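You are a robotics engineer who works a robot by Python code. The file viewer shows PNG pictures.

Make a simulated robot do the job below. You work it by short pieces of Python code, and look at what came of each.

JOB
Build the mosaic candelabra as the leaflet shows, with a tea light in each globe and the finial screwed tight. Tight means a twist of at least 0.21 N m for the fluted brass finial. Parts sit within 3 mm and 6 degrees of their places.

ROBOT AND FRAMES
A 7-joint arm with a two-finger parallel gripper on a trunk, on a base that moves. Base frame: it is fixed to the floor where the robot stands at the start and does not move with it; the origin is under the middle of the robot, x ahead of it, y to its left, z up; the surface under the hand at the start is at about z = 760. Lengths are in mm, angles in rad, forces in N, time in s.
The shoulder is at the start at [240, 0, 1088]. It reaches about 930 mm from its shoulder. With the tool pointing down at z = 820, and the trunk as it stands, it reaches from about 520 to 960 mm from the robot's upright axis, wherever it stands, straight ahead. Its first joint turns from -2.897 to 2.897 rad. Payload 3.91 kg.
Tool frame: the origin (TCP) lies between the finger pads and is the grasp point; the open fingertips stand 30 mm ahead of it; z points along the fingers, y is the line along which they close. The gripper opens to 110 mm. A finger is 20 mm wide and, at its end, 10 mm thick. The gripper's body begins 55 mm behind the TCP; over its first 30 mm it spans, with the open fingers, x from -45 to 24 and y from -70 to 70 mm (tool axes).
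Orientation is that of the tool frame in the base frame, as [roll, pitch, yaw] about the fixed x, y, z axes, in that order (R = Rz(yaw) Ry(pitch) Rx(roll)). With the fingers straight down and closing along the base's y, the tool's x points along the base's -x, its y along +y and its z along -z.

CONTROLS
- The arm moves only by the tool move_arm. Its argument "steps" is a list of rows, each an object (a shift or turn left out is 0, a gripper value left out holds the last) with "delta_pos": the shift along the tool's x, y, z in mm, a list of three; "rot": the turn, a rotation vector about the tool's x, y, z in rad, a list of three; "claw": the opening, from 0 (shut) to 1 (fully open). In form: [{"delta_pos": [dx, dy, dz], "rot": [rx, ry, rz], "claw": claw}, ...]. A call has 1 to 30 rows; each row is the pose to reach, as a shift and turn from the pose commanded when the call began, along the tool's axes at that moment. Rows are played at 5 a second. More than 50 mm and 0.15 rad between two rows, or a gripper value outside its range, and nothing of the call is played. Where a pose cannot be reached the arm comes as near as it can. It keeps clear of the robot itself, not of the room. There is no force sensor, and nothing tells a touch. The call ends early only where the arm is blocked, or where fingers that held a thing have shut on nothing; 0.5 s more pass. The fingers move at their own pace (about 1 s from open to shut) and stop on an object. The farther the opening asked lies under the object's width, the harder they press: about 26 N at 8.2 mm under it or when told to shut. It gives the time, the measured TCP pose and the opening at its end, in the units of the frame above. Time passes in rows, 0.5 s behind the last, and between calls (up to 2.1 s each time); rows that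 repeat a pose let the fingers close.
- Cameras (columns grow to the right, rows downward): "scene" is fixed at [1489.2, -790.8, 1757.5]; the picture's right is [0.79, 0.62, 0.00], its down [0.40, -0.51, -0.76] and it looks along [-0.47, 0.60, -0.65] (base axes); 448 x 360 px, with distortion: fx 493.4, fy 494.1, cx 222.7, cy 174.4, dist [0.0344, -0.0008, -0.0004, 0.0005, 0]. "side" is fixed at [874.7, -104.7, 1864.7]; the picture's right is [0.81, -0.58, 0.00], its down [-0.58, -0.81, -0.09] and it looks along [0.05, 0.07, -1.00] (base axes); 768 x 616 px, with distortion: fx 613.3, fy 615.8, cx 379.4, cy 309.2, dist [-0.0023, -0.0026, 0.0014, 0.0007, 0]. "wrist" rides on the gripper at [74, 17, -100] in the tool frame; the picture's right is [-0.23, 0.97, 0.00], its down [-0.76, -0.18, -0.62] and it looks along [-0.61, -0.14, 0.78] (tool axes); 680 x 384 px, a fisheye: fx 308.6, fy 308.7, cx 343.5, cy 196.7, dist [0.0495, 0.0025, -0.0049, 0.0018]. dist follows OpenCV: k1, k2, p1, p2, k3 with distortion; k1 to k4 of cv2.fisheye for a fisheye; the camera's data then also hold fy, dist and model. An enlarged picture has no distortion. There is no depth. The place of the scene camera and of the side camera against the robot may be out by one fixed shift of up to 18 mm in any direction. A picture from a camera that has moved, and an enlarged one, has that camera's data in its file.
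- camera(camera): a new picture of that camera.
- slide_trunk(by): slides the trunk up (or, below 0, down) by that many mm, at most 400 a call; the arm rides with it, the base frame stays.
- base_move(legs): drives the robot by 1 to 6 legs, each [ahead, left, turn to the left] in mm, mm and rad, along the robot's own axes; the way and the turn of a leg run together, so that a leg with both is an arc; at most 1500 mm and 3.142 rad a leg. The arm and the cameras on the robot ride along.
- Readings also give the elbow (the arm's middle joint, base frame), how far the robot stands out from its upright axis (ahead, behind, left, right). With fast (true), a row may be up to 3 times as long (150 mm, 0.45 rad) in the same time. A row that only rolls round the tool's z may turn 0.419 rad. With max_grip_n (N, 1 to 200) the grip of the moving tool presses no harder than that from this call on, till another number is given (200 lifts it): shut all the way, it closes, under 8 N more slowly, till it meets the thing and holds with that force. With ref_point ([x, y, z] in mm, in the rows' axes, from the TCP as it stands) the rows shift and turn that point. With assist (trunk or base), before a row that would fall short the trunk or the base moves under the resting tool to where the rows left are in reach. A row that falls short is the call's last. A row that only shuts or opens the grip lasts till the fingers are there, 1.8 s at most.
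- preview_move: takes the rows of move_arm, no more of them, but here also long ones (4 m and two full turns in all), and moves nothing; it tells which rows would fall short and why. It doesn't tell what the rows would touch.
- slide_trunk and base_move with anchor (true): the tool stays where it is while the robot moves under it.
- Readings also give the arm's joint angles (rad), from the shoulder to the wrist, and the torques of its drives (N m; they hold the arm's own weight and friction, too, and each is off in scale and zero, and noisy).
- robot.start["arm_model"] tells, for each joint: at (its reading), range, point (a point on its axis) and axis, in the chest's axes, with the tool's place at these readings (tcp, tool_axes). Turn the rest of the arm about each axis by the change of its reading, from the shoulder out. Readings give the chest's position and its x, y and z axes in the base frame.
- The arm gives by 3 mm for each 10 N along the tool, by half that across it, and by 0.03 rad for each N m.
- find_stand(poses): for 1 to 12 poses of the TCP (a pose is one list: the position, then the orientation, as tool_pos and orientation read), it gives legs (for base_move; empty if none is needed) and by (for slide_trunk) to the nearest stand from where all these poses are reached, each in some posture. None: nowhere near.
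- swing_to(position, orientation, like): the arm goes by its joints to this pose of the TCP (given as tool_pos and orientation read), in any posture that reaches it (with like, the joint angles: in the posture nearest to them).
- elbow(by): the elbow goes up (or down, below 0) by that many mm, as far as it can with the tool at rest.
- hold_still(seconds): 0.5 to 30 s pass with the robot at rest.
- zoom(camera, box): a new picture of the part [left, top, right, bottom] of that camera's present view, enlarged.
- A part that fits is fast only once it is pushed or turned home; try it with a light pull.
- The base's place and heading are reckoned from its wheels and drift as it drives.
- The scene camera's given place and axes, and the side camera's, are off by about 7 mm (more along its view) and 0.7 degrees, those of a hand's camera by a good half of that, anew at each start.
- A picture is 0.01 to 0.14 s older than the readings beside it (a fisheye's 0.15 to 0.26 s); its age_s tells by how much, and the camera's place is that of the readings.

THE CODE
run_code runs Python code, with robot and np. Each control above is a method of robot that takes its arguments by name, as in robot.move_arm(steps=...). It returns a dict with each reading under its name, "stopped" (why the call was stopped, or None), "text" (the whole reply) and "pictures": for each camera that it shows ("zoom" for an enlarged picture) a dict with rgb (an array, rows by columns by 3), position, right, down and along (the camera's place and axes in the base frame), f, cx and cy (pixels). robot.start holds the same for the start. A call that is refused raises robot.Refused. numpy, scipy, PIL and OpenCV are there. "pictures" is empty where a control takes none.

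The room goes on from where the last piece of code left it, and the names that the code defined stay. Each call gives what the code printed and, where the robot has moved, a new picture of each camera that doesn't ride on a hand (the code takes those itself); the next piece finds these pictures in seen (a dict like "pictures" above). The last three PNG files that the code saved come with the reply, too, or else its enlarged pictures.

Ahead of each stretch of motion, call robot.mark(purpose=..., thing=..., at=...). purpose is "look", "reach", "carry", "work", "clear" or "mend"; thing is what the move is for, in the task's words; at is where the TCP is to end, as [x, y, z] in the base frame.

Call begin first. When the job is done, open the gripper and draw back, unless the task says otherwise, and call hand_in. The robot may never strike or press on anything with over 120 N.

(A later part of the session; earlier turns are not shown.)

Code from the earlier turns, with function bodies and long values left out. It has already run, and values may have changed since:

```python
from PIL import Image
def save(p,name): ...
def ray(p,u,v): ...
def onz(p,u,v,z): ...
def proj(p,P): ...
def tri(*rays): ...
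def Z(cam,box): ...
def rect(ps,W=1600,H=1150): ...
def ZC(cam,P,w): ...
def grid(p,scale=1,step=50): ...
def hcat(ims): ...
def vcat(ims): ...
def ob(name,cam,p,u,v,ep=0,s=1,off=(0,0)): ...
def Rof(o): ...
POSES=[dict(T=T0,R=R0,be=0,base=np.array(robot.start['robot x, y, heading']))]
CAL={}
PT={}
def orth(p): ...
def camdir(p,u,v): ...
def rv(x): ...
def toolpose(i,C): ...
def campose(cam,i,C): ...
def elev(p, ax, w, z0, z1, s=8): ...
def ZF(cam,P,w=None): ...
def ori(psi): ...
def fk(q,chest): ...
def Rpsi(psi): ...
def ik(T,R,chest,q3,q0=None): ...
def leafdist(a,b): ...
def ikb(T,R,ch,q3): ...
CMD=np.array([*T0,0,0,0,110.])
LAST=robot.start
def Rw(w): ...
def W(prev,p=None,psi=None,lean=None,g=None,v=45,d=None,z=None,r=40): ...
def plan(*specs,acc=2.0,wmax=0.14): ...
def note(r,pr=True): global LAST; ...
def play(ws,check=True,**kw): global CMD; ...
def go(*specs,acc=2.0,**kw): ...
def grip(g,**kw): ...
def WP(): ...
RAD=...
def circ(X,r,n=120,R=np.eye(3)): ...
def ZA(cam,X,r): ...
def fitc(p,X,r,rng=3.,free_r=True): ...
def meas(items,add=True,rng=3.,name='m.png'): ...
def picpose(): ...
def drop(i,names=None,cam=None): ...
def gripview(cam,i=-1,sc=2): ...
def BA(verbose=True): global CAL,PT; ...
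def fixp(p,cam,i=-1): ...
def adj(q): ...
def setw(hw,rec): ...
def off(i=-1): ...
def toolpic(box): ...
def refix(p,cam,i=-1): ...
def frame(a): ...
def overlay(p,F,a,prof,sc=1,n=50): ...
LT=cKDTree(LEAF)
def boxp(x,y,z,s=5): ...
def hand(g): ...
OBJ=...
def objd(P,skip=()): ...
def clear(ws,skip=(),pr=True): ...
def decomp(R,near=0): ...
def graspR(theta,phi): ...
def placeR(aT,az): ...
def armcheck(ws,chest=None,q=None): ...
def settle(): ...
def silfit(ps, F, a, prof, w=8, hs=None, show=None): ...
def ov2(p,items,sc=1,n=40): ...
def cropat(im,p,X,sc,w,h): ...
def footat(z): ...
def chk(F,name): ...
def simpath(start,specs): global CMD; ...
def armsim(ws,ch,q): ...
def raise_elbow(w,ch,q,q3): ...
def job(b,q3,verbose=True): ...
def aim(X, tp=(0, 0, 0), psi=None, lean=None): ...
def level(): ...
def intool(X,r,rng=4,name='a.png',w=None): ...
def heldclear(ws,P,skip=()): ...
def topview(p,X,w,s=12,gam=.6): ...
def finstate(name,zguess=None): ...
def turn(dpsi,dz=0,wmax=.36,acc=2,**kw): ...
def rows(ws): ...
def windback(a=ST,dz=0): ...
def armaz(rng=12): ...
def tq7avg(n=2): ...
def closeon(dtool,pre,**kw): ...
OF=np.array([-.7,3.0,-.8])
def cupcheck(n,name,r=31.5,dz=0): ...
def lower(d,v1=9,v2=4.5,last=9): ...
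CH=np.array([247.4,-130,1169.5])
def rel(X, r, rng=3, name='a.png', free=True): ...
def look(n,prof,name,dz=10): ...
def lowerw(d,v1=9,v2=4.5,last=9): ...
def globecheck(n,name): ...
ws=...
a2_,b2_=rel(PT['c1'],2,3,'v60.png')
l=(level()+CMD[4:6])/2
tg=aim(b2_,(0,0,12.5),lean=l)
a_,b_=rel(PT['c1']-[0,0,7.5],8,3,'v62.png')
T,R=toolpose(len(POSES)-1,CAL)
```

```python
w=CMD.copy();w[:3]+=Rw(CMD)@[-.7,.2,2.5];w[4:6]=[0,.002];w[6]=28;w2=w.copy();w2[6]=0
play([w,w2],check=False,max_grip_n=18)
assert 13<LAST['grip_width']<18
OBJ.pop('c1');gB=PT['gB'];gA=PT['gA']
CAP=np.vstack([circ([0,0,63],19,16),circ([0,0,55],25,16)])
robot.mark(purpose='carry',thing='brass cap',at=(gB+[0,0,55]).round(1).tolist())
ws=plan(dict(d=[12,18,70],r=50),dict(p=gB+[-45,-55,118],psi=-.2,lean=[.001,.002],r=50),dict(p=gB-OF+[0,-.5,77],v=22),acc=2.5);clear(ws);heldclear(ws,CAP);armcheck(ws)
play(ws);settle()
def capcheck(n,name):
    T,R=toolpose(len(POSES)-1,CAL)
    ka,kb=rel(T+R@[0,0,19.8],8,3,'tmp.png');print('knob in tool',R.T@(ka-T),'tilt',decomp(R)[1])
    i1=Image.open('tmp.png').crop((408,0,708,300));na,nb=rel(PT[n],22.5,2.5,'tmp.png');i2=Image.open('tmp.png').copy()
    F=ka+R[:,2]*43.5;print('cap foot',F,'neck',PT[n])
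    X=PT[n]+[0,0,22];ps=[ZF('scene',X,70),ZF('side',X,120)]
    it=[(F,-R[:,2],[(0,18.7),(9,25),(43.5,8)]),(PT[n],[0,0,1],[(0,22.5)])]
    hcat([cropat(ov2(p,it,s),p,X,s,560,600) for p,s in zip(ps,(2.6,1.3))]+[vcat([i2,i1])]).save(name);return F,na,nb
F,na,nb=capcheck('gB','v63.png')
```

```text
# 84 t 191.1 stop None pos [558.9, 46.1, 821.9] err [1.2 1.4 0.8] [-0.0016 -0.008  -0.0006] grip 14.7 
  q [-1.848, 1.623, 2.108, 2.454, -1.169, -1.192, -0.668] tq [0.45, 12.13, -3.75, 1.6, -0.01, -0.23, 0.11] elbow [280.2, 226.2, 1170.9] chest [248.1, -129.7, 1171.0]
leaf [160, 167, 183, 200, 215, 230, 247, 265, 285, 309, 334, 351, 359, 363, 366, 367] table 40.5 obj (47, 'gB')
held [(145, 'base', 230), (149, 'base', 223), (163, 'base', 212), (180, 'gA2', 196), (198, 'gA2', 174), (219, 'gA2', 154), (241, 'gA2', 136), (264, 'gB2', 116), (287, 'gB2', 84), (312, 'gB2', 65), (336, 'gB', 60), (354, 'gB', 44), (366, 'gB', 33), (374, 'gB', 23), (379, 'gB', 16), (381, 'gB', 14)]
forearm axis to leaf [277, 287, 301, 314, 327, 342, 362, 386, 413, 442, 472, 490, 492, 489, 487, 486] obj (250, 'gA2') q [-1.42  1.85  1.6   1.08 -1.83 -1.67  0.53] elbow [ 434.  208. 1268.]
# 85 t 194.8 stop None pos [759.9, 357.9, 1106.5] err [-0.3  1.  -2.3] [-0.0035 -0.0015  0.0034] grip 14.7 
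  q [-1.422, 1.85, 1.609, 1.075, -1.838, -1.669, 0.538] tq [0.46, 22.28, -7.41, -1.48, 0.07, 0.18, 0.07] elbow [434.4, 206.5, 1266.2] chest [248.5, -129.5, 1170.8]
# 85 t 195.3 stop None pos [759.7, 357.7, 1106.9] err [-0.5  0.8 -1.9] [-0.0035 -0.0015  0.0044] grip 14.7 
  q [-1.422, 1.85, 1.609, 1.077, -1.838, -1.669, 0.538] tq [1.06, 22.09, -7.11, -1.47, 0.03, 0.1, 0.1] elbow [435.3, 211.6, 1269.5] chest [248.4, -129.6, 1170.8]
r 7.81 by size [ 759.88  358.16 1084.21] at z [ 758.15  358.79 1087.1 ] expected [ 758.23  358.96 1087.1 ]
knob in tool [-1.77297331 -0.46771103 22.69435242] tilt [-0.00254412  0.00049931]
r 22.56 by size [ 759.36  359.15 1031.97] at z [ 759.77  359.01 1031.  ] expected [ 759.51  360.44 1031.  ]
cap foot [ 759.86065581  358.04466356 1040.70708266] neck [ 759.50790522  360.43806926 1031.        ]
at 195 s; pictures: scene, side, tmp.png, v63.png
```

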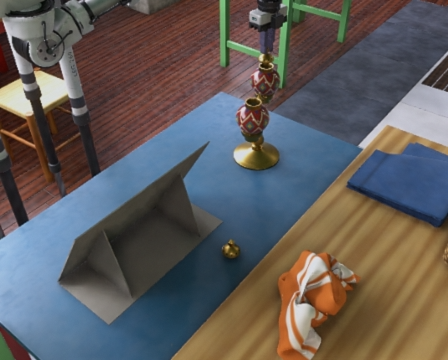

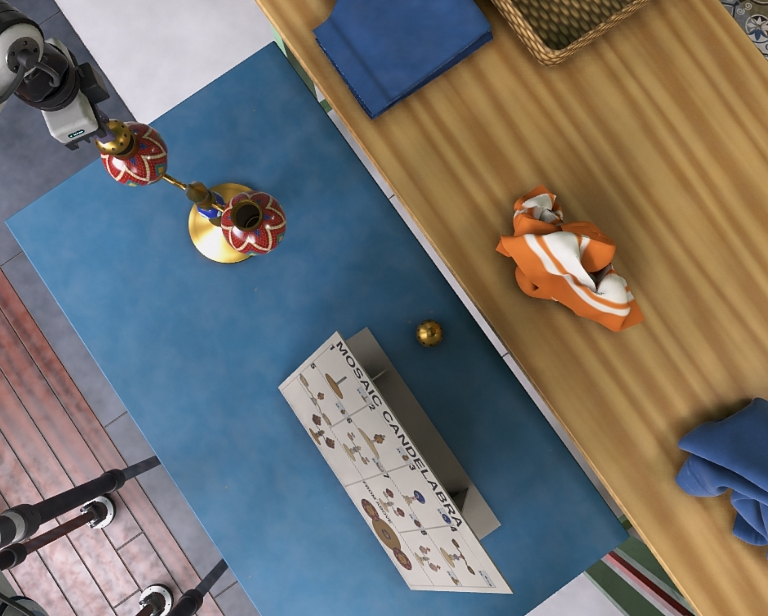

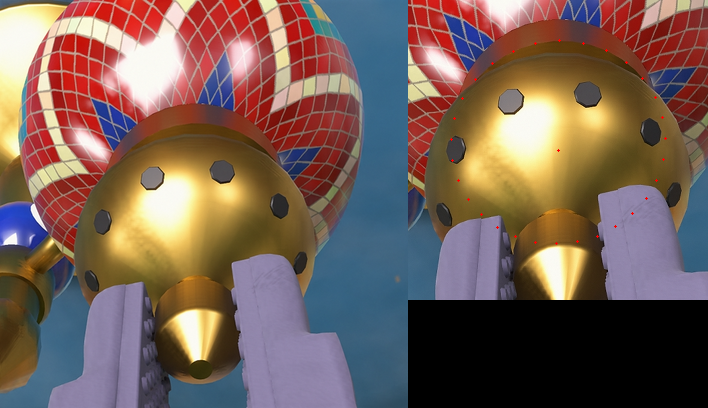

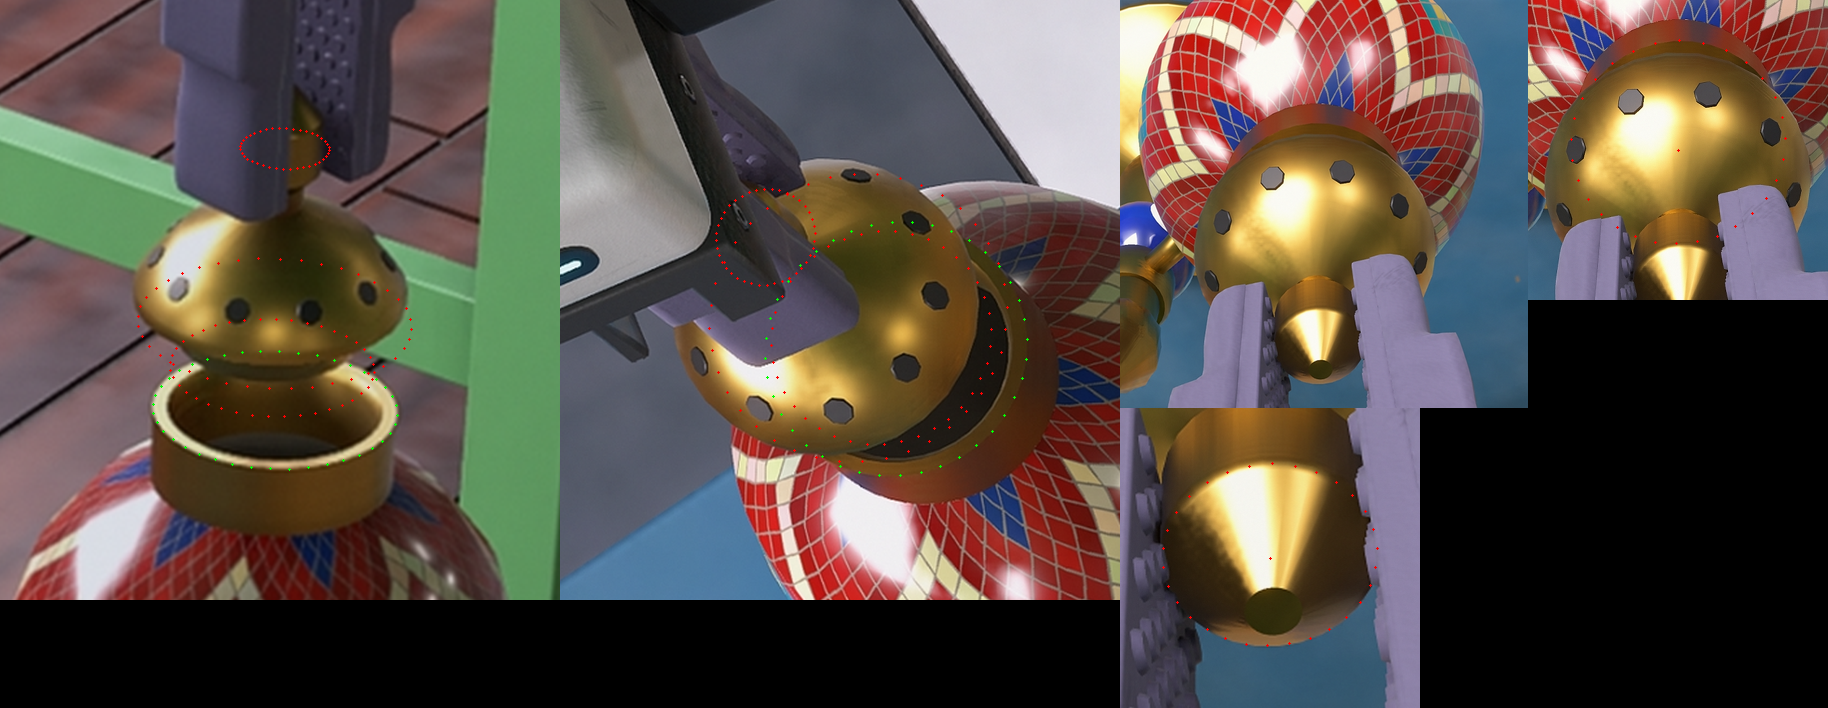

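```python
T,R=toolpose(len(POSES)-1,CAL)
ka,kb=rel(T+R@[0,0,12],2,3,'tmp.png');print(R.T@(ka-T),R.T@(kb-T))
fa,fb=rel(PT['fin2'],2,3,'tmp2.png')
p=ZF('scene',PT['gB']+[0,0,25],70);p2=ZF('side',PT['gB']+[0,0,25],120)
hcat([elev(p,kb+[0,1,0],32,1015,1095,9),topview(p2,[*PT['gB'][:2],1060],32,9,.8)]).save('v64.png')
```

```text
r 2.0 by size [ 757.66  358.99 1094.82] at z [ 757.62  359.01 1094.9 ] expected [ 758.24  358.98 1094.9 ]
[ 0.56466735 -0.09868273 12.07815318] [ 0.61681228 -0.0905438  12.00023475]
r 2.02 by size [800.82 266.12 999.89] at z [802.15 264.74 997.48] expected [802.45 265.17 997.48]
at 195 s; pictures: tmp.png, tmp2.png, v64.png
```

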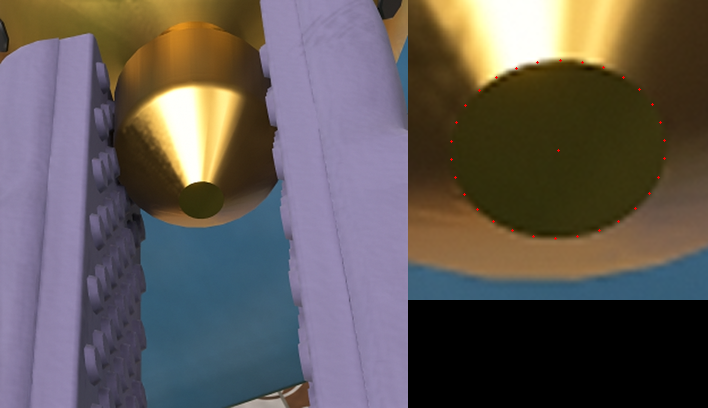

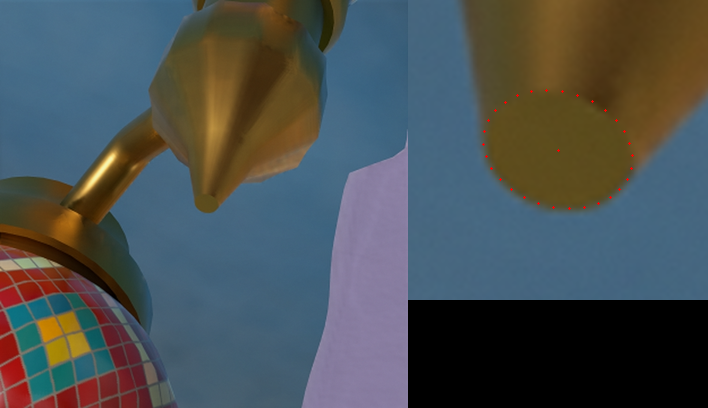

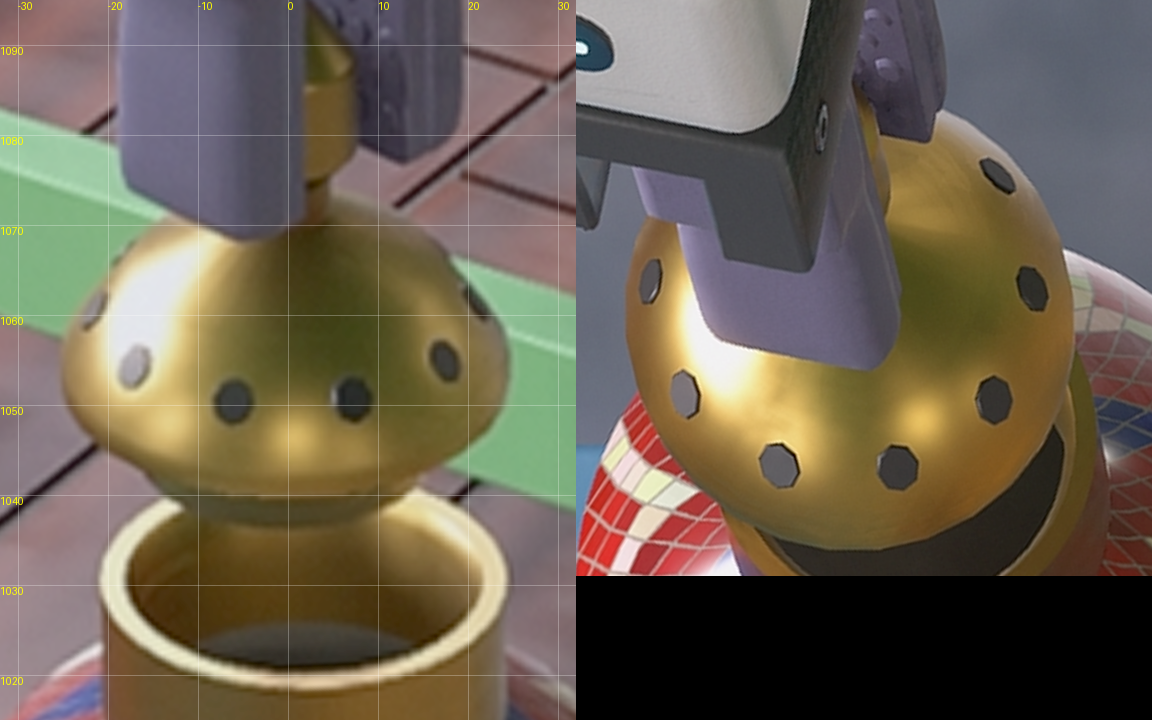

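```python
lowerw([1.7,.7,-22.7],7,4.5,12)
T,R=toolpose(len(POSES)-1,CAL)
ka,kb=rel(T+R@[0,0,12],2,3,'tmp.png');print(R.T@(kb-T))
p=ZF('scene',PT['gB']+[0,0,15],70);p2=ZF('side',PT['gB']+[0,0,15],120)
hcat([elev(p,PT['gB'],32,995,1075,8),topview(p2,[*PT['gB'][:2],1032],32,9,.8),grid(WP())]).save('v65.png')
```

```text
7 rows
# 86 t 197.0 stop None pos [761.0, 359.4, 1086.6] err [-0.9  1.8  0.5] [-0.0037 -0.0025  0.0044] grip 14.7 
  q [-1.424, 1.829, 1.637, 1.091, -1.833, -1.63, 0.531] tq [1.46, 19.63, -6.41, -1.18, 0.1, 0.13, 0.16] elbow [433.8, 211.5, 1260.7] chest [248.1, -129.7, 1171.0]
# 86 t 197.5 stop None pos [761.0, 359.4, 1086.6] err [-0.9  1.8  0.5] [-0.0037 -0.0025  0.0044] grip 14.7 
  q [-1.424, 1.829, 1.637, 1.091, -1.834, -1.63, 0.531] tq [1.15, 20.06, -6.18, -1.04, 0.01, 0.17, 0.1] elbow [433.8, 211.5, 1260.7] chest [248.1, -129.7, 1170.8]
r 2.01 by size [ 758.86  360.74 1074.68] at z [ 758.91  360.72 1074.6 ] expected [ 759.55  360.68 1074.6 ]
[ 0.62742724 -0.08784683 11.99960033]
at 197 s; pictures: scene, side, tmp.png, v65.png
```

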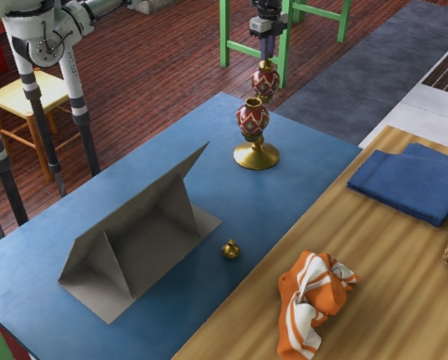

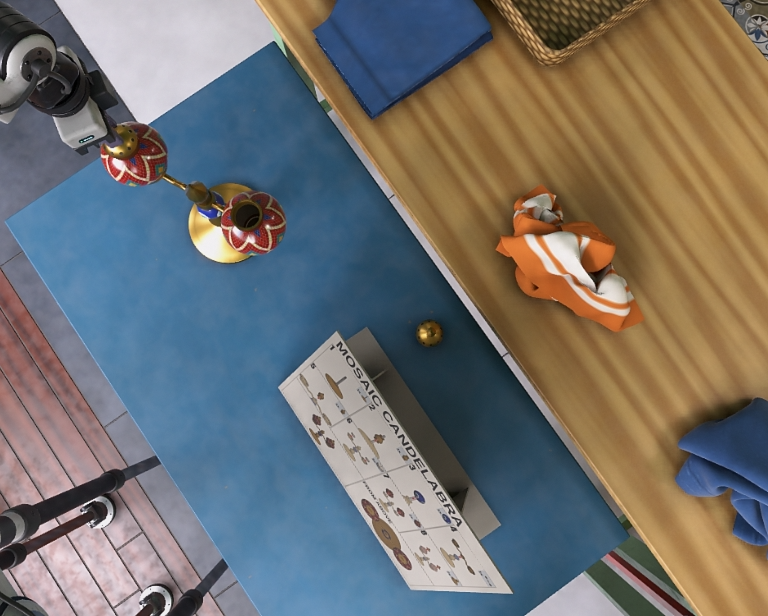

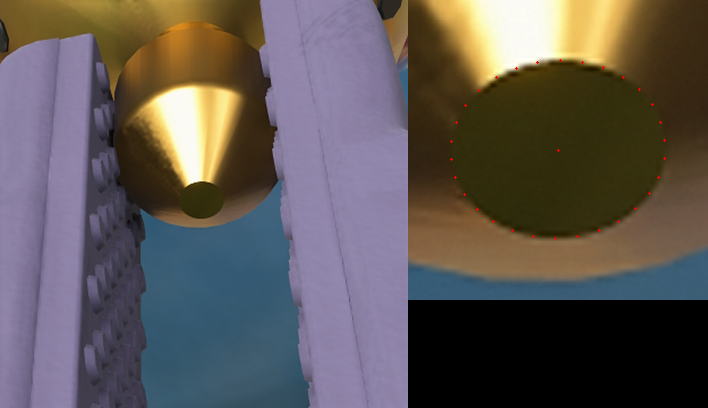

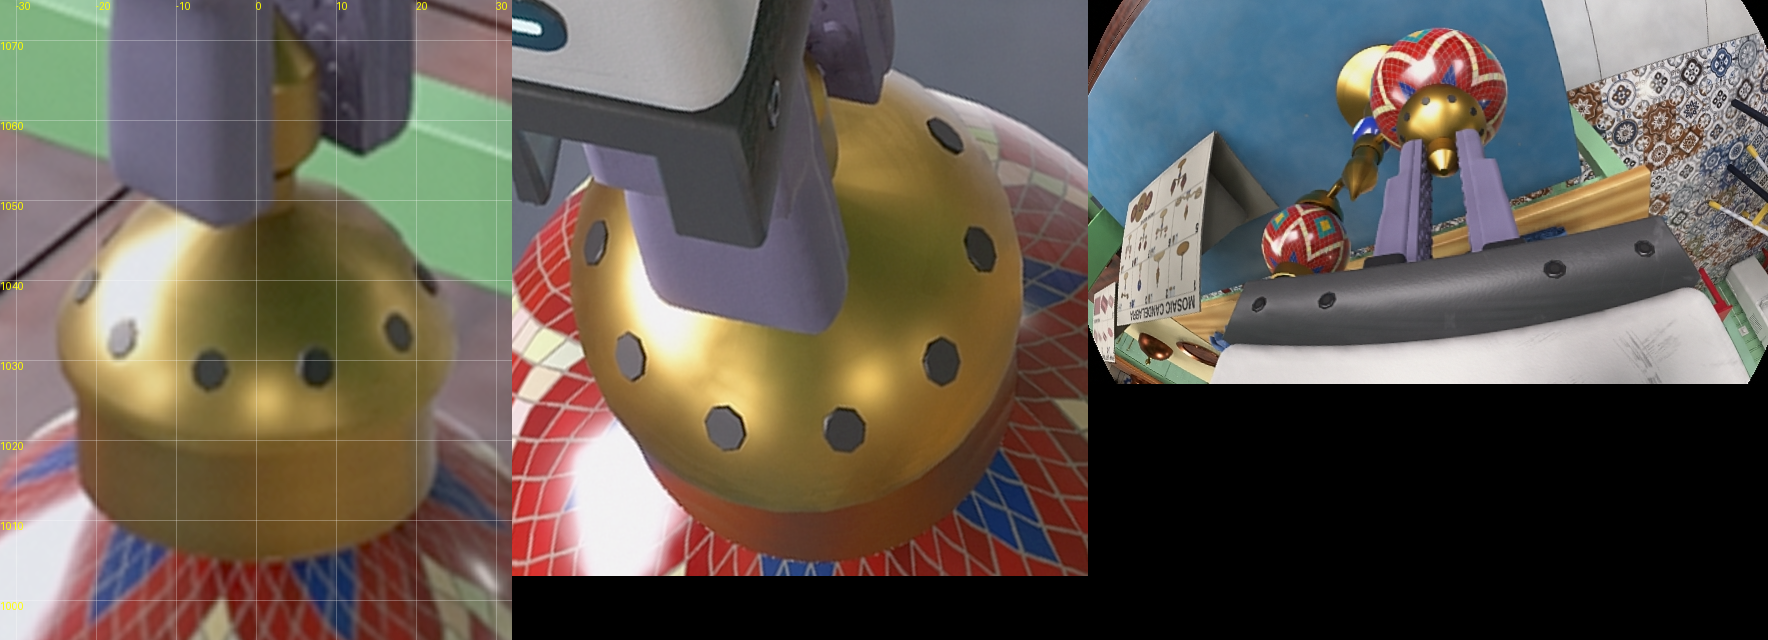

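```python
for q3 in(1.85,2.0,2.15,2.4):
    out=[]
    for ln in((0,0),(-.2,0),(-.4,0),(-.55,0),(0,.15),(0,.25),(.15,.15)):
        R=rv([*ln,0])@Rpsi(-1.57);q,c=ikb(np.array([986,-116,799])-R[:,2]*23.5,R,CH,q3);pts=fk(q,CH)[2];L=np.linspace(pts[5],pts[3],362);d=LT.query(L+[0,3,0])[0];out.append((ln,int(d.min()),int(d.argmin()),round(c)))
    print(q3,out)
```

```text
1.85 [((0, 0), 42, 133, 0), ((-0.2, 0), 38, 126, 0), ((-0.4, 0), 48, 116, 0), ((-0.55, 0), 64, 118, 0), ((0, 0.15), 46, 162, 0), ((0, 0.25), 43, 182, 0), ((0.15, 0.15), 44, 166, 0)]
2.0 [((0, 0), 52, 127, 0), ((-0.2, 0), 46, 123, 0), ((-0.4, 0), 51, 114, 0), ((-0.55, 0), 64, 118, 0), ((0, 0.15), 53, 159, 0), ((0, 0.25), 48, 181, 0), ((0.15, 0.15), 52, 162, 0)]
2.15 [((0, 0), 60, 121, 0), ((-0.2, 0), 54, 120, 0), ((-0.4, 0), 54, 113, 0), ((-0.55, 0), 64, 118, 0), ((0, 0.15), 61, 156, 0), ((0, 0.25), 53, 179, 0), ((0.15, 0.15), 59, 158, 0)]
2.4 [((0, 0), 70, 108, 0), ((-0.2, 0), 64, 109, 0), ((-0.4, 0), 58, 111, 0), ((-0.55, 0), 63, 118, 0), ((0, 0.15), 70, 149, 0), ((0, 0.25), 59, 177, 0), ((0.15, 0.15), 69, 152, 0)]
at 197 s; pictures: none, as the robot has not moved
```

```python
robot.mark(purpose='clear',thing='brass cap',at=[761,358,1125])
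grip(42)
OBJ['capB']=(PT['gB'][:2].copy(),8,1075)
ws=plan(dict(z=1135,r=20),dict(p=[985,40,1085],psi=-.7,lean=[.002,.005],r=110,g=58),dict(p=[985.5,-115.5,940],psi=-.9,g=62,r=25),dict(p=[985.5,-116.5,885],v=26),acc=2.5);clear(ws);armcheck(ws)
robot.mark(purpose='reach',thing='brass cap',at=[986,-113,822.5])
play(ws)
r=robot.elbow(by=68);note(r)
a_,b_=rel(PT['c2'],2,3,'v66.png');print(toolpose(len(POSES)-1,CAL)[0]);armcheck(plan(dict(z=822)))
look('gB',[(0,22.5),(43,2)],'v67.png',10)
```

```text
# 87 t 198.2 stop None pos [760.8, 358.0, 1084.9] err [-1.1  0.4 -1.2] [-0.0037 -0.0025  0.0044] grip 41.7 
  q [-1.426, 1.829, 1.637, 1.094, -1.834, -1.628, 0.531] tq [1.04, 21.93, -7.08, -1.23, 0.06, 0.15, 0.08] elbow [433.3, 207.8, 1257.4] chest [248.3, -129.6, 1170.8]
leaf [362, 371, 346, 308, 268, 230, 195, 163, 136, 114, 95, 86, 84, 68, 63, 55, 56, 56, 56] table 95.9 obj (11, 'capB')
forearm axis to leaf [480, 490, 474, 445, 415, 387, 360, 335, 312, 288, 262, 236, 208, 181, 155, 130, 110, 97, 93] obj (198, 'gA2') q [-0.58  1.57  1.8   1.14 -1.66 -1.37  0.35] elbow [ 668.   39. 1161.]
# 88 t 202.6 stop None pos [985.4, -114.2, 883.8] err [-0.1  2.3 -1.2] [-0.0002 -0.0056  0.0044] grip 61.7 
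  q [-0.583, 1.559, 1.785, 1.143, -1.649, -1.372, 0.342] tq [0.67, 22.34, -7.65, -0.21, -0.03, 0.04, 0.09] elbow [666.9, 39.5, 1159.2] chest [248.3, -129.6, 1170.8]
# 89 t 203.6 stop None pos [985.4, -114.6, 884.3] err [-0.1  1.9 -0.7] [-0.0002 -0.0056  0.0044] grip 61.7 
  q [-0.489, 1.778, 2.168, 1.143, -2.046, -1.143, 0.41] tq [0.48, 21.67, -6.34, -3.21, 0.05, 0.09, 0.16] elbow [677.2, 14.5, 1224.2] chest [248.3, -129.8, 1170.7]
r 2.02 by size [ 985.34 -110.68  811.02] at z [ 985.47 -110.89  810.44] expected [ 985.98 -112.91  810.44]
[ 984.79082298 -112.8809149   884.3       ]
forearm axis to leaf [102, 74, 63] obj (205, 'gA2') q [-0.45  1.67  2.21  1.08 -2.01 -1.08  0.42] elbow [ 684.    3. 1186.]
at 204 s; pictures: scene, side, v66.png, v67.png
```

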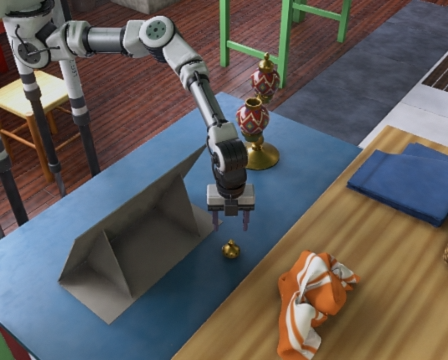

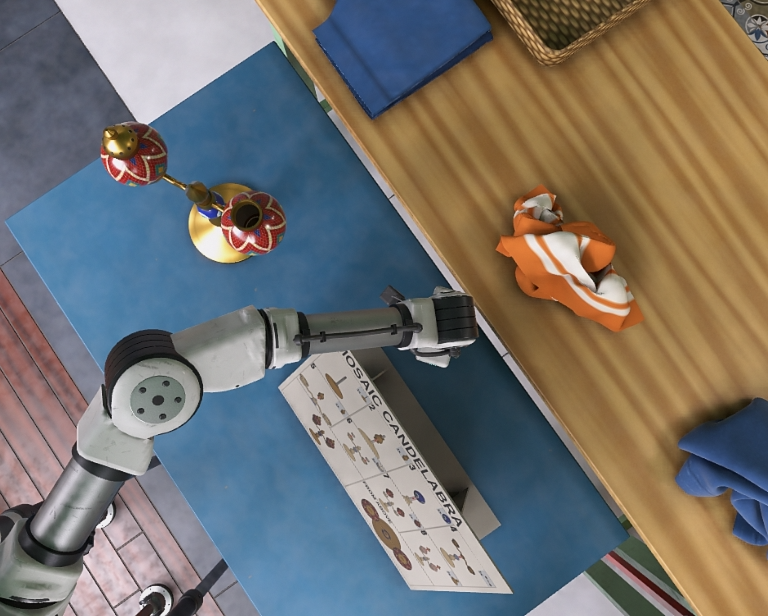

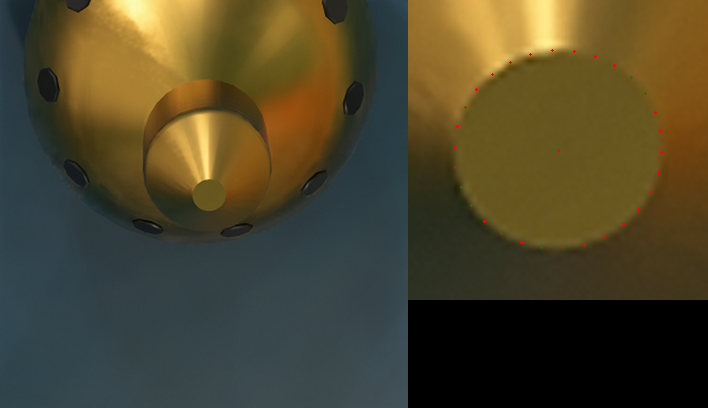

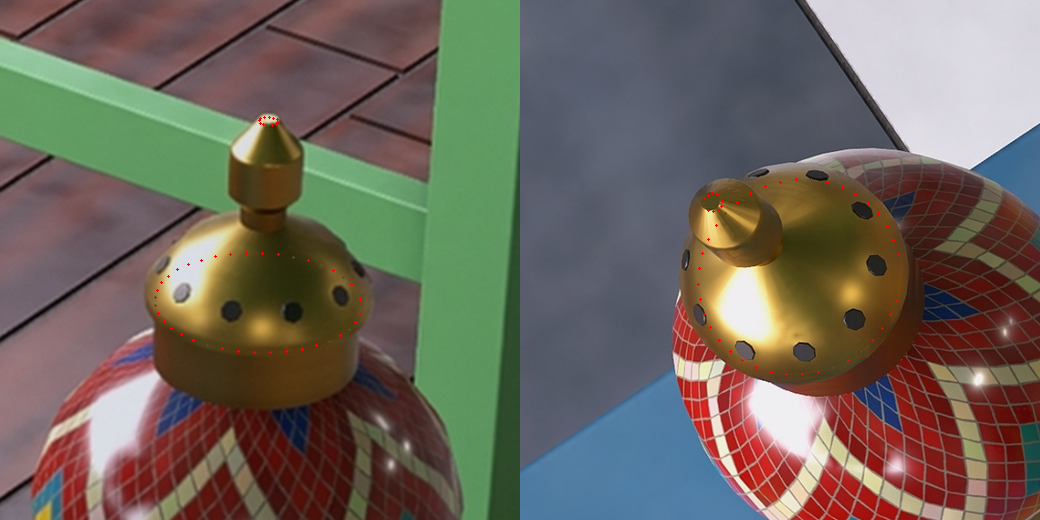

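```python
tg=aim(b_,(0,0,12.2));print(tg,CMD)
go(dict(p=tg+[0,0,22],v=22,r=8,g=58),dict(p=tg,v=11,g=44));settle()
T,R=toolpose(len(POSES)-1,CAL)
a_,b_=rel(PT['c2']-[0,0,7.5],8,4,'v68.png');print(R.T@(a_-T),R.T@(b_-T),decomp(R))
```

```text
[ 986.17545925 -114.52971896  823.3448331 ] [ 985.5   -116.5    885.      -0.9      0.002    0.005   62.   ]
6 rows
# 90 t 205.1 stop None pos [988.3, -113.7, 824.6] err [2.1 0.8 1.3] [ 0.0018 -0.0066  0.0044] grip 43.6 
  q [-0.468, 1.66, 2.18, 1.073, -1.97, -1.094, 0.417] tq [1.04, 22.78, -5.74, -2.37, 0.11, 0.19, 0.08] elbow [682.3, 7.4, 1183.5] chest [248.4, -129.6, 1170.7]
# 90 t 205.6 stop None pos [988.2, -113.6, 824.8] err [2.  0.9 1.5] [ 0.0018 -0.0066  0.0044] grip 43.6 
  q [-0.469, 1.66, 2.18, 1.073, -1.97, -1.094, 0.415] tq [1.04, 23.05, -5.91, -2.61, 0.02, 0.11, 0.13] elbow [683.9, 6.8, 1180.9] chest [248.4, -129.6, 1170.7]
r 7.93 by size [ 987.26 -114.37  802.75] at z [ 987.2  -114.26  802.94] expected [ 985.98 -112.91  802.94]
[-1.78027542 -1.9014648  22.0365329 ] [-1.65898413 -1.88029957 21.84525679] (np.float64(-0.8938024998435973), array([ 0.00380955, -0.00154742]))
at 206 s; pictures: scene, side, v68.png
```

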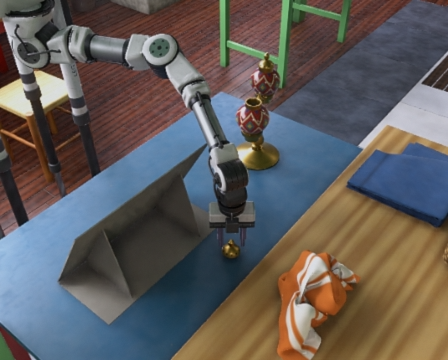

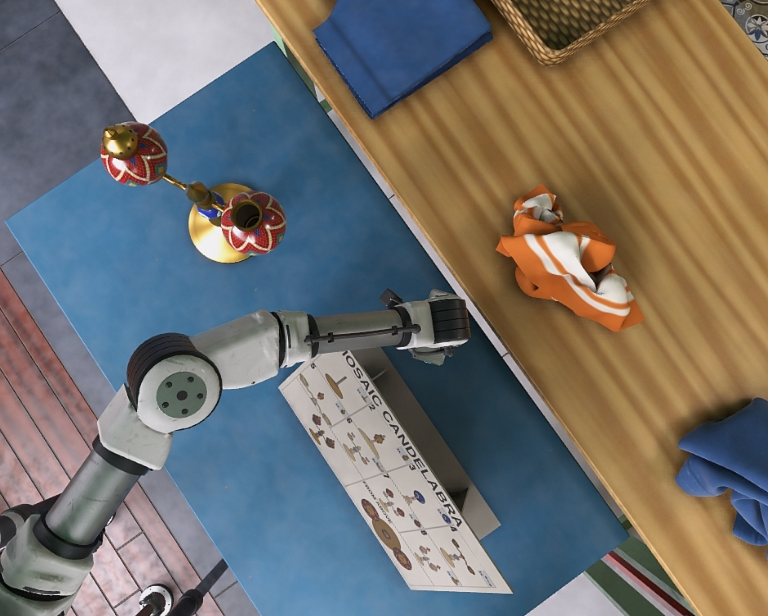

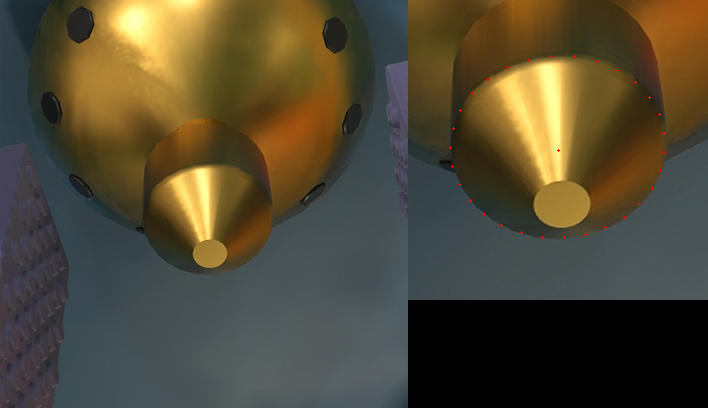

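```python
closeon([-1.6,-1.8,2.2],30,max_grip_n=18)
assert 13<LAST['grip_width']<18
OBJ.pop('c2')
robot.mark(purpose='carry',thing='brass cap',at=(gA+[0,0,55]).round(1).tolist())
ws=plan(dict(d=[2,20,130],r=70),dict(p=gA+[62,-62,116],psi=-.6,lean=[.002,.003],r=60),dict(p=gA-OF+[-.5,.3,77],v=22),acc=2.5);clear(ws);heldclear(ws,CAP);armcheck(ws)
play(ws);settle()
T,R=toolpose(len(POSES)-1,CAL)
ka,kb=rel(T+R@[0,0,12],2,3,'tmp.png');print(R.T@(ka-T),R.T@(kb-T))
na,nb=rel(PT['gA'],22.5,2.5,'tmp2.png')
p=ZF('scene',PT['gA']+[0,0,25],70)
hcat([elev(p,PT['gA'],32,1012,1092,9),grid(WP())]).save('v69.png')
```

```text
# 91 t 206.9 stop None pos [986.6, -113.6, 820.4] err [ 0.9  3.3 -0.7] [ 0.0018 -0.0066  0.0044] grip 15.1 
  q [-0.466, 1.653, 2.18, 1.072, -1.967, -1.093, 0.414] tq [1.14, 22.54, -5.96, -2.65, 0.06, 0.1, 0.08] elbow [682.1, 7.9, 1177.0] chest [248.3, -129.6, 1170.7]
leaf [77, 64, 58, 58, 55, 58, 74, 87, 106, 133, 157, 171, 181, 189, 195, 197] table 40.7 obj (47, 'gA')
held [(210, 'gA2', 244), (198, 'gA2', 241), (178, 'gA2', 235), (155, 'gA2', 223), (131, 'gA2', 201), (106, 'gA2', 171), (85, 'gA2', 139), (75, 'gA2', 108), (85, 'gA2', 82), (111, 'gA2', 71), (134, 'gA', 58), (151, 'gA', 40), (162, 'gA', 29), (172, 'gA', 21), (179, 'gA', 16), (181, 'gA', 14)]
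forearm axis to leaf [68, 87, 120, 152, 181, 206, 232, 260, 291, 323, 345, 353, 354, 354, 354, 354] obj (205, 'gA2') q [-1.2   2.16  1.94  1.39 -2.23 -1.38  0.59] elbow [ 490.  143. 1361.]
# 92 t 210.5 stop None pos [848.8, 168.8, 1107.9] err [ 1.4  1.8 -0.9] [-0.0012 -0.0047  0.0024] grip 14.5 
  q [-1.255, 1.93, 1.625, 1.386, -1.934, -1.583, 0.473] tq [0.94, 19.36, -7.86, -2.13, 0.11, 0.16, 0.07] elbow [487.2, 179.9, 1294.5] chest [248.4, -129.6, 1170.7]
# 92 t 211.0 stop None pos [848.8, 168.6, 1108.0] err [ 1.4  1.6 -0.8] [-0.0012 -0.0047  0.0024] grip 14.5 
  q [-1.253, 1.93, 1.625, 1.386, -1.934, -1.583, 0.473] tq [1.12, 19.78, -7.8, -2.33, 0.03, 0.16, 0.11] elbow [487.2, 179.9, 1294.5] chest [248.4, -129.6, 1170.7]
r 2.03 by size [ 847.12  170.52 1098.3 ] at z [ 848.29  169.44 1096.  ] expected [ 847.7   170.08 1096.  ]
[0.72883393 0.03617408 9.69548834] [-0.84353154 -0.20697062 12.0005139 ]
r 22.51 by size [ 848.15  169.56 1031.67] at z [ 848.36  169.36 1031.  ] expected [ 847.19  169.68 1031.  ]
at 211 s; pictures: scene, side, tmp.png, tmp2.png, v69.png
```

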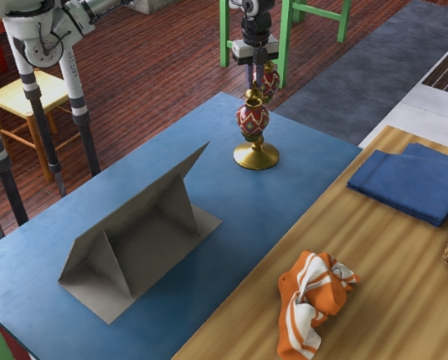

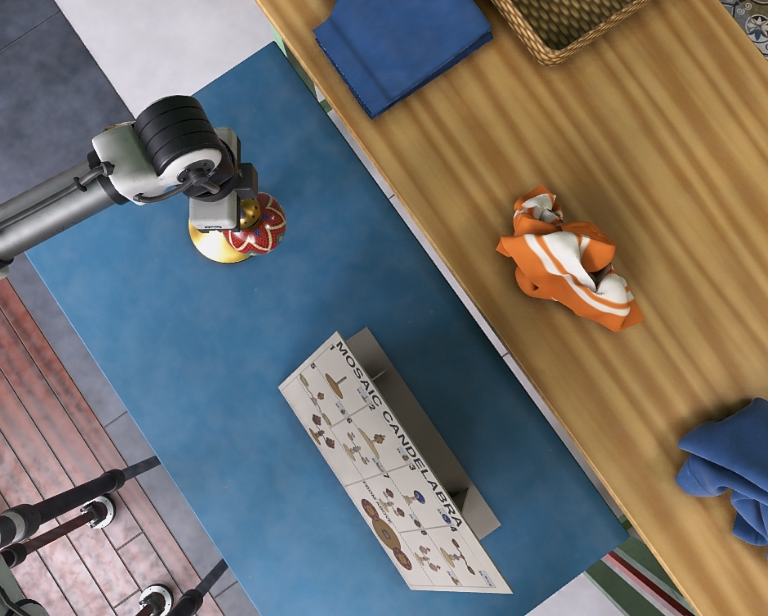

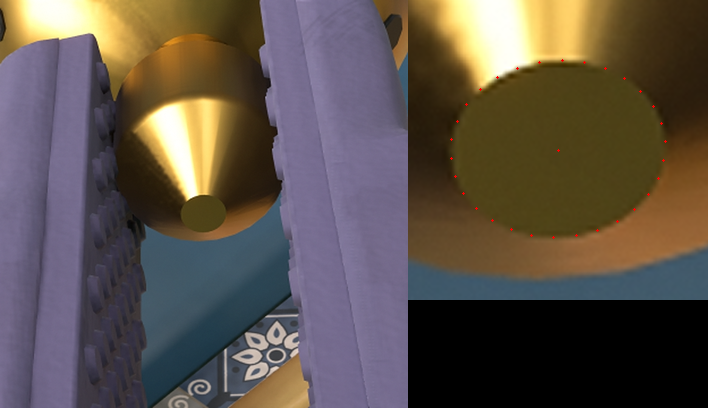

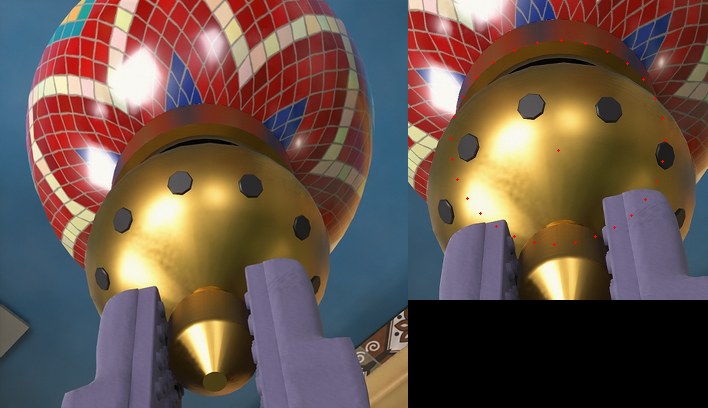

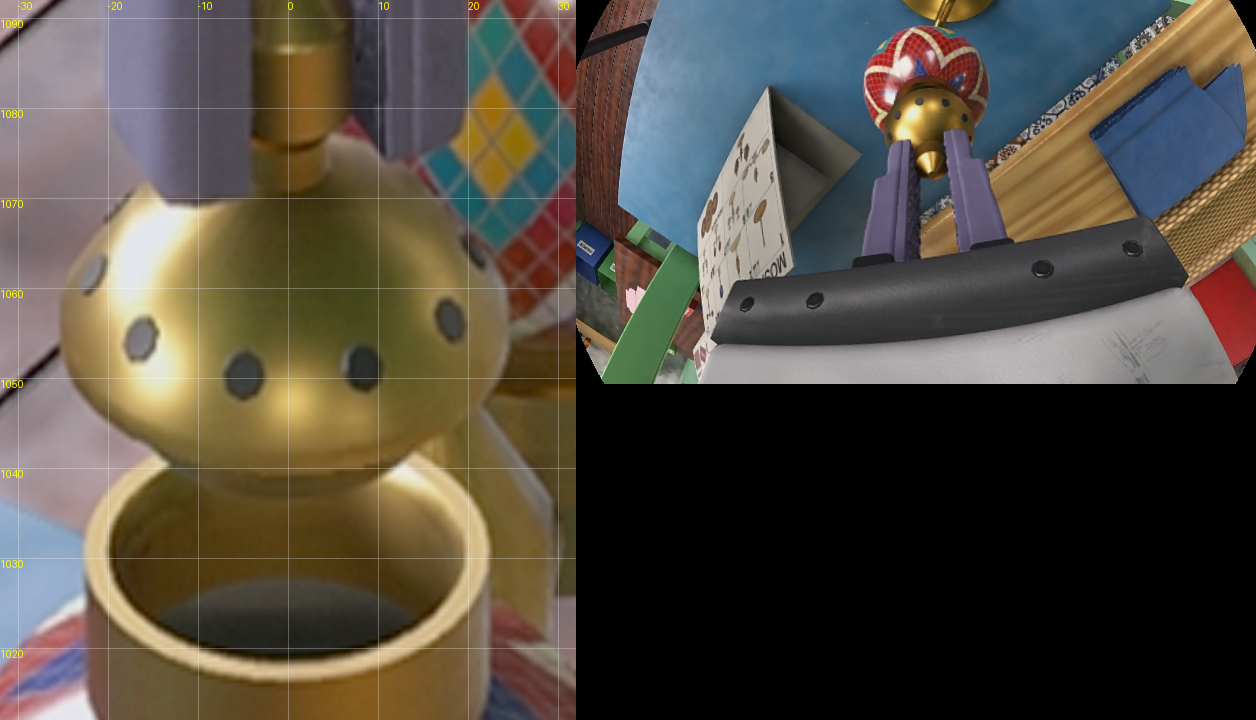

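```python
lowerw([.5,-.5,-24.0],7,4.5,12)
T,R=toolpose(len(POSES)-1,CAL)
p=ZF('scene',PT['gA']+[0,0,15],70)
hcat([elev(p,PT['gA'],32,995,1075,8),grid(WP())]).save('v70.png')
```

```text
7 rows
# 93 t 212.6 stop None pos [849.0, 168.0, 1084.8] err [1.1 1.5 0. ] [-0.0001 -0.0031  0.0024] grip 14.5 
  q [-1.255, 1.909, 1.655, 1.408, -1.918, -1.546, 0.461] tq [0.36, 18.81, -8.07, -2.04, 0.14, 0.21, 0.09] elbow [486.0, 181.6, 1288.4] chest [248.4, -129.6, 1170.7]
# 93 t 213.1 stop None pos [848.9, 168.1, 1084.5] err [ 1.   1.6 -0.3] [-0.0012 -0.0047  0.0024] grip 14.5 
  q [-1.255, 1.909, 1.655, 1.41, -1.916, -1.545, 0.461] tq [1.08, 19.1, -8.01, -2.29, 0.05, 0.11, 0.12] elbow [483.2, 184.2, 1287.0] chest [248.4, -129.6, 1170.7]
at 213 s; pictures: scene, side, v70.png
```

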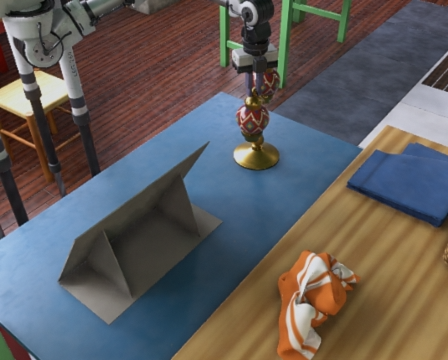

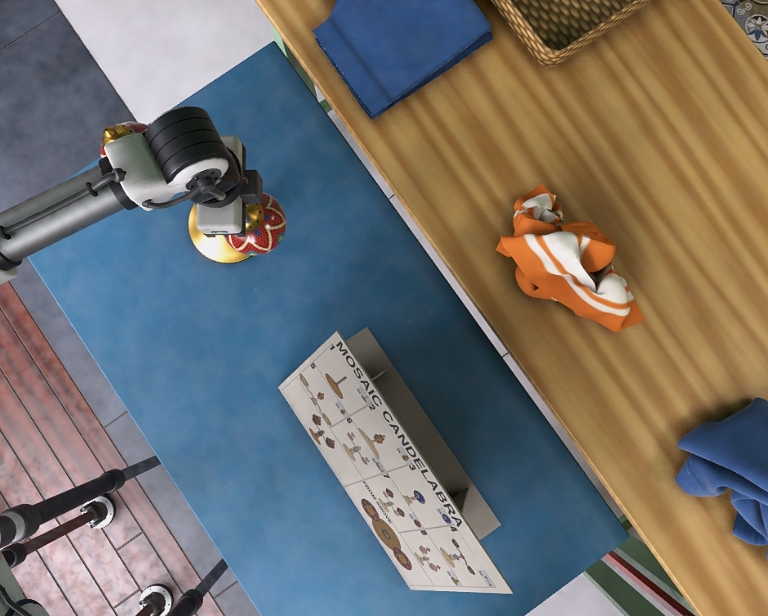

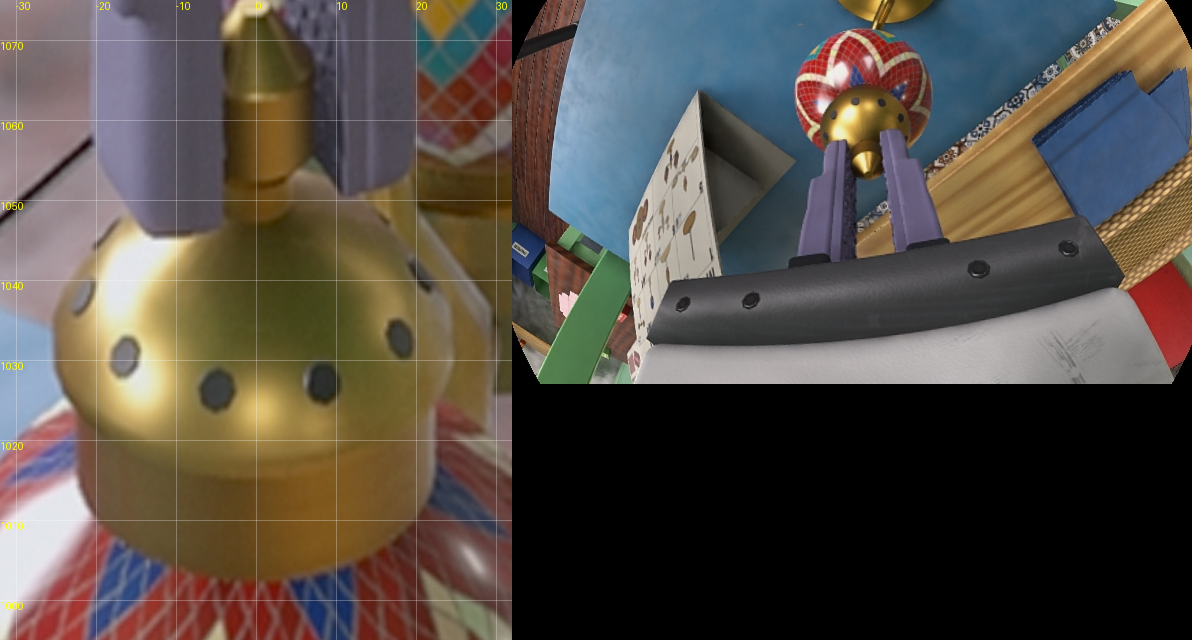

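```python
robot.mark(purpose='clear',thing='mosaic candelabra',at=[690,20,1160])
grip(50,max_grip_n=200)
OBJ['capA']=(PT['gA'][:2].copy(),8,1075)
ws=plan(dict(z=1145,r=25,g=70),dict(p=[690,20,1160],g=110),acc=2.5);clear(ws);play(ws);settle()
PT['kA']=PT['cupA']+[0,0,135];PT['kB']=PT['cupB']+[0,0,135];RAD['kA']=RAD['kB']=2
for n in('kA','kB','fin2'):
    X,e=tri(*meas([('side',n),('scene',n)],add=False,rng=2,name='tmp.png'));print(n,X.round(1),'off nominal',(X-PT[n]).round(1),np.round(e,2))
hcat([grid(Z('scene',[200,45,330,175]),2),grid(Z('side',[80,110,310,280]))]).save('v71.png')
grid(ZF('wrist',[802,265,930],210)).rotate(180).save('v72.png')
```

```text
# 94 t 213.9 stop None pos [848.9, 168.1, 1084.5] err [ 1.   1.6 -0.3] [-0.0012 -0.0047  0.0024] grip 50.7 
  q [-1.255, 1.909, 1.655, 1.41, -1.916, -1.545, 0.461] tq [1.02, 19.25, -7.87, -2.23, 0.05, 0.12, 0.13] elbow [483.2, 184.2, 1287.0] chest [248.4, -129.6, 1170.7]
leaf [173, 178, 177, 167, 168, 179, 189, 191, 193] table 304.1 obj (16, 'capA')
# 95 t 216.1 stop None pos [688.0, 20.4, 1158.1] err [-2.   0.4 -1.9] [ 0.0015 -0.0042  0.0004] grip 108.3 
  q [-1.571, 1.944, 1.215, 2.094, -2.07, -1.67, -0.019] tq [1.35, 12.14, -6.84, -3.41, -0.05, 0.06, 0.17] elbow [380.9, 200.2, 1312.2] chest [247.7, -129.7, 1169.8]
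# 95 t 216.6 stop None pos [688.4, 20.7, 1157.7] err [-1.6  0.7 -2.3] [-0.0009 -0.0025  0.0004] grip 108.3 
  q [-1.569, 1.943, 1.215, 2.093, -2.07, -1.67, -0.017] tq [1.08, 12.35, -7.02, -3.26, 0.05, 0.12, 0.12] elbow [380.9, 200.2, 1312.2] chest [247.8, -129.6, 1169.8]
kA [ 846.9  169.3 1074.1] off nominal [ 0.6  0.  -0.3] [0.11 0.11]
kB [ 759.   361.  1074.1] off nominal [-0.5  0.3 -0.3] [0.21 0.21]
fin2 [802.5 265.2 997.5] off nominal [0.1 0.1 0. ] [0.14 0.14]
at 217 s; pictures: scene, side, tmp.png, v71.png, v72.png
```

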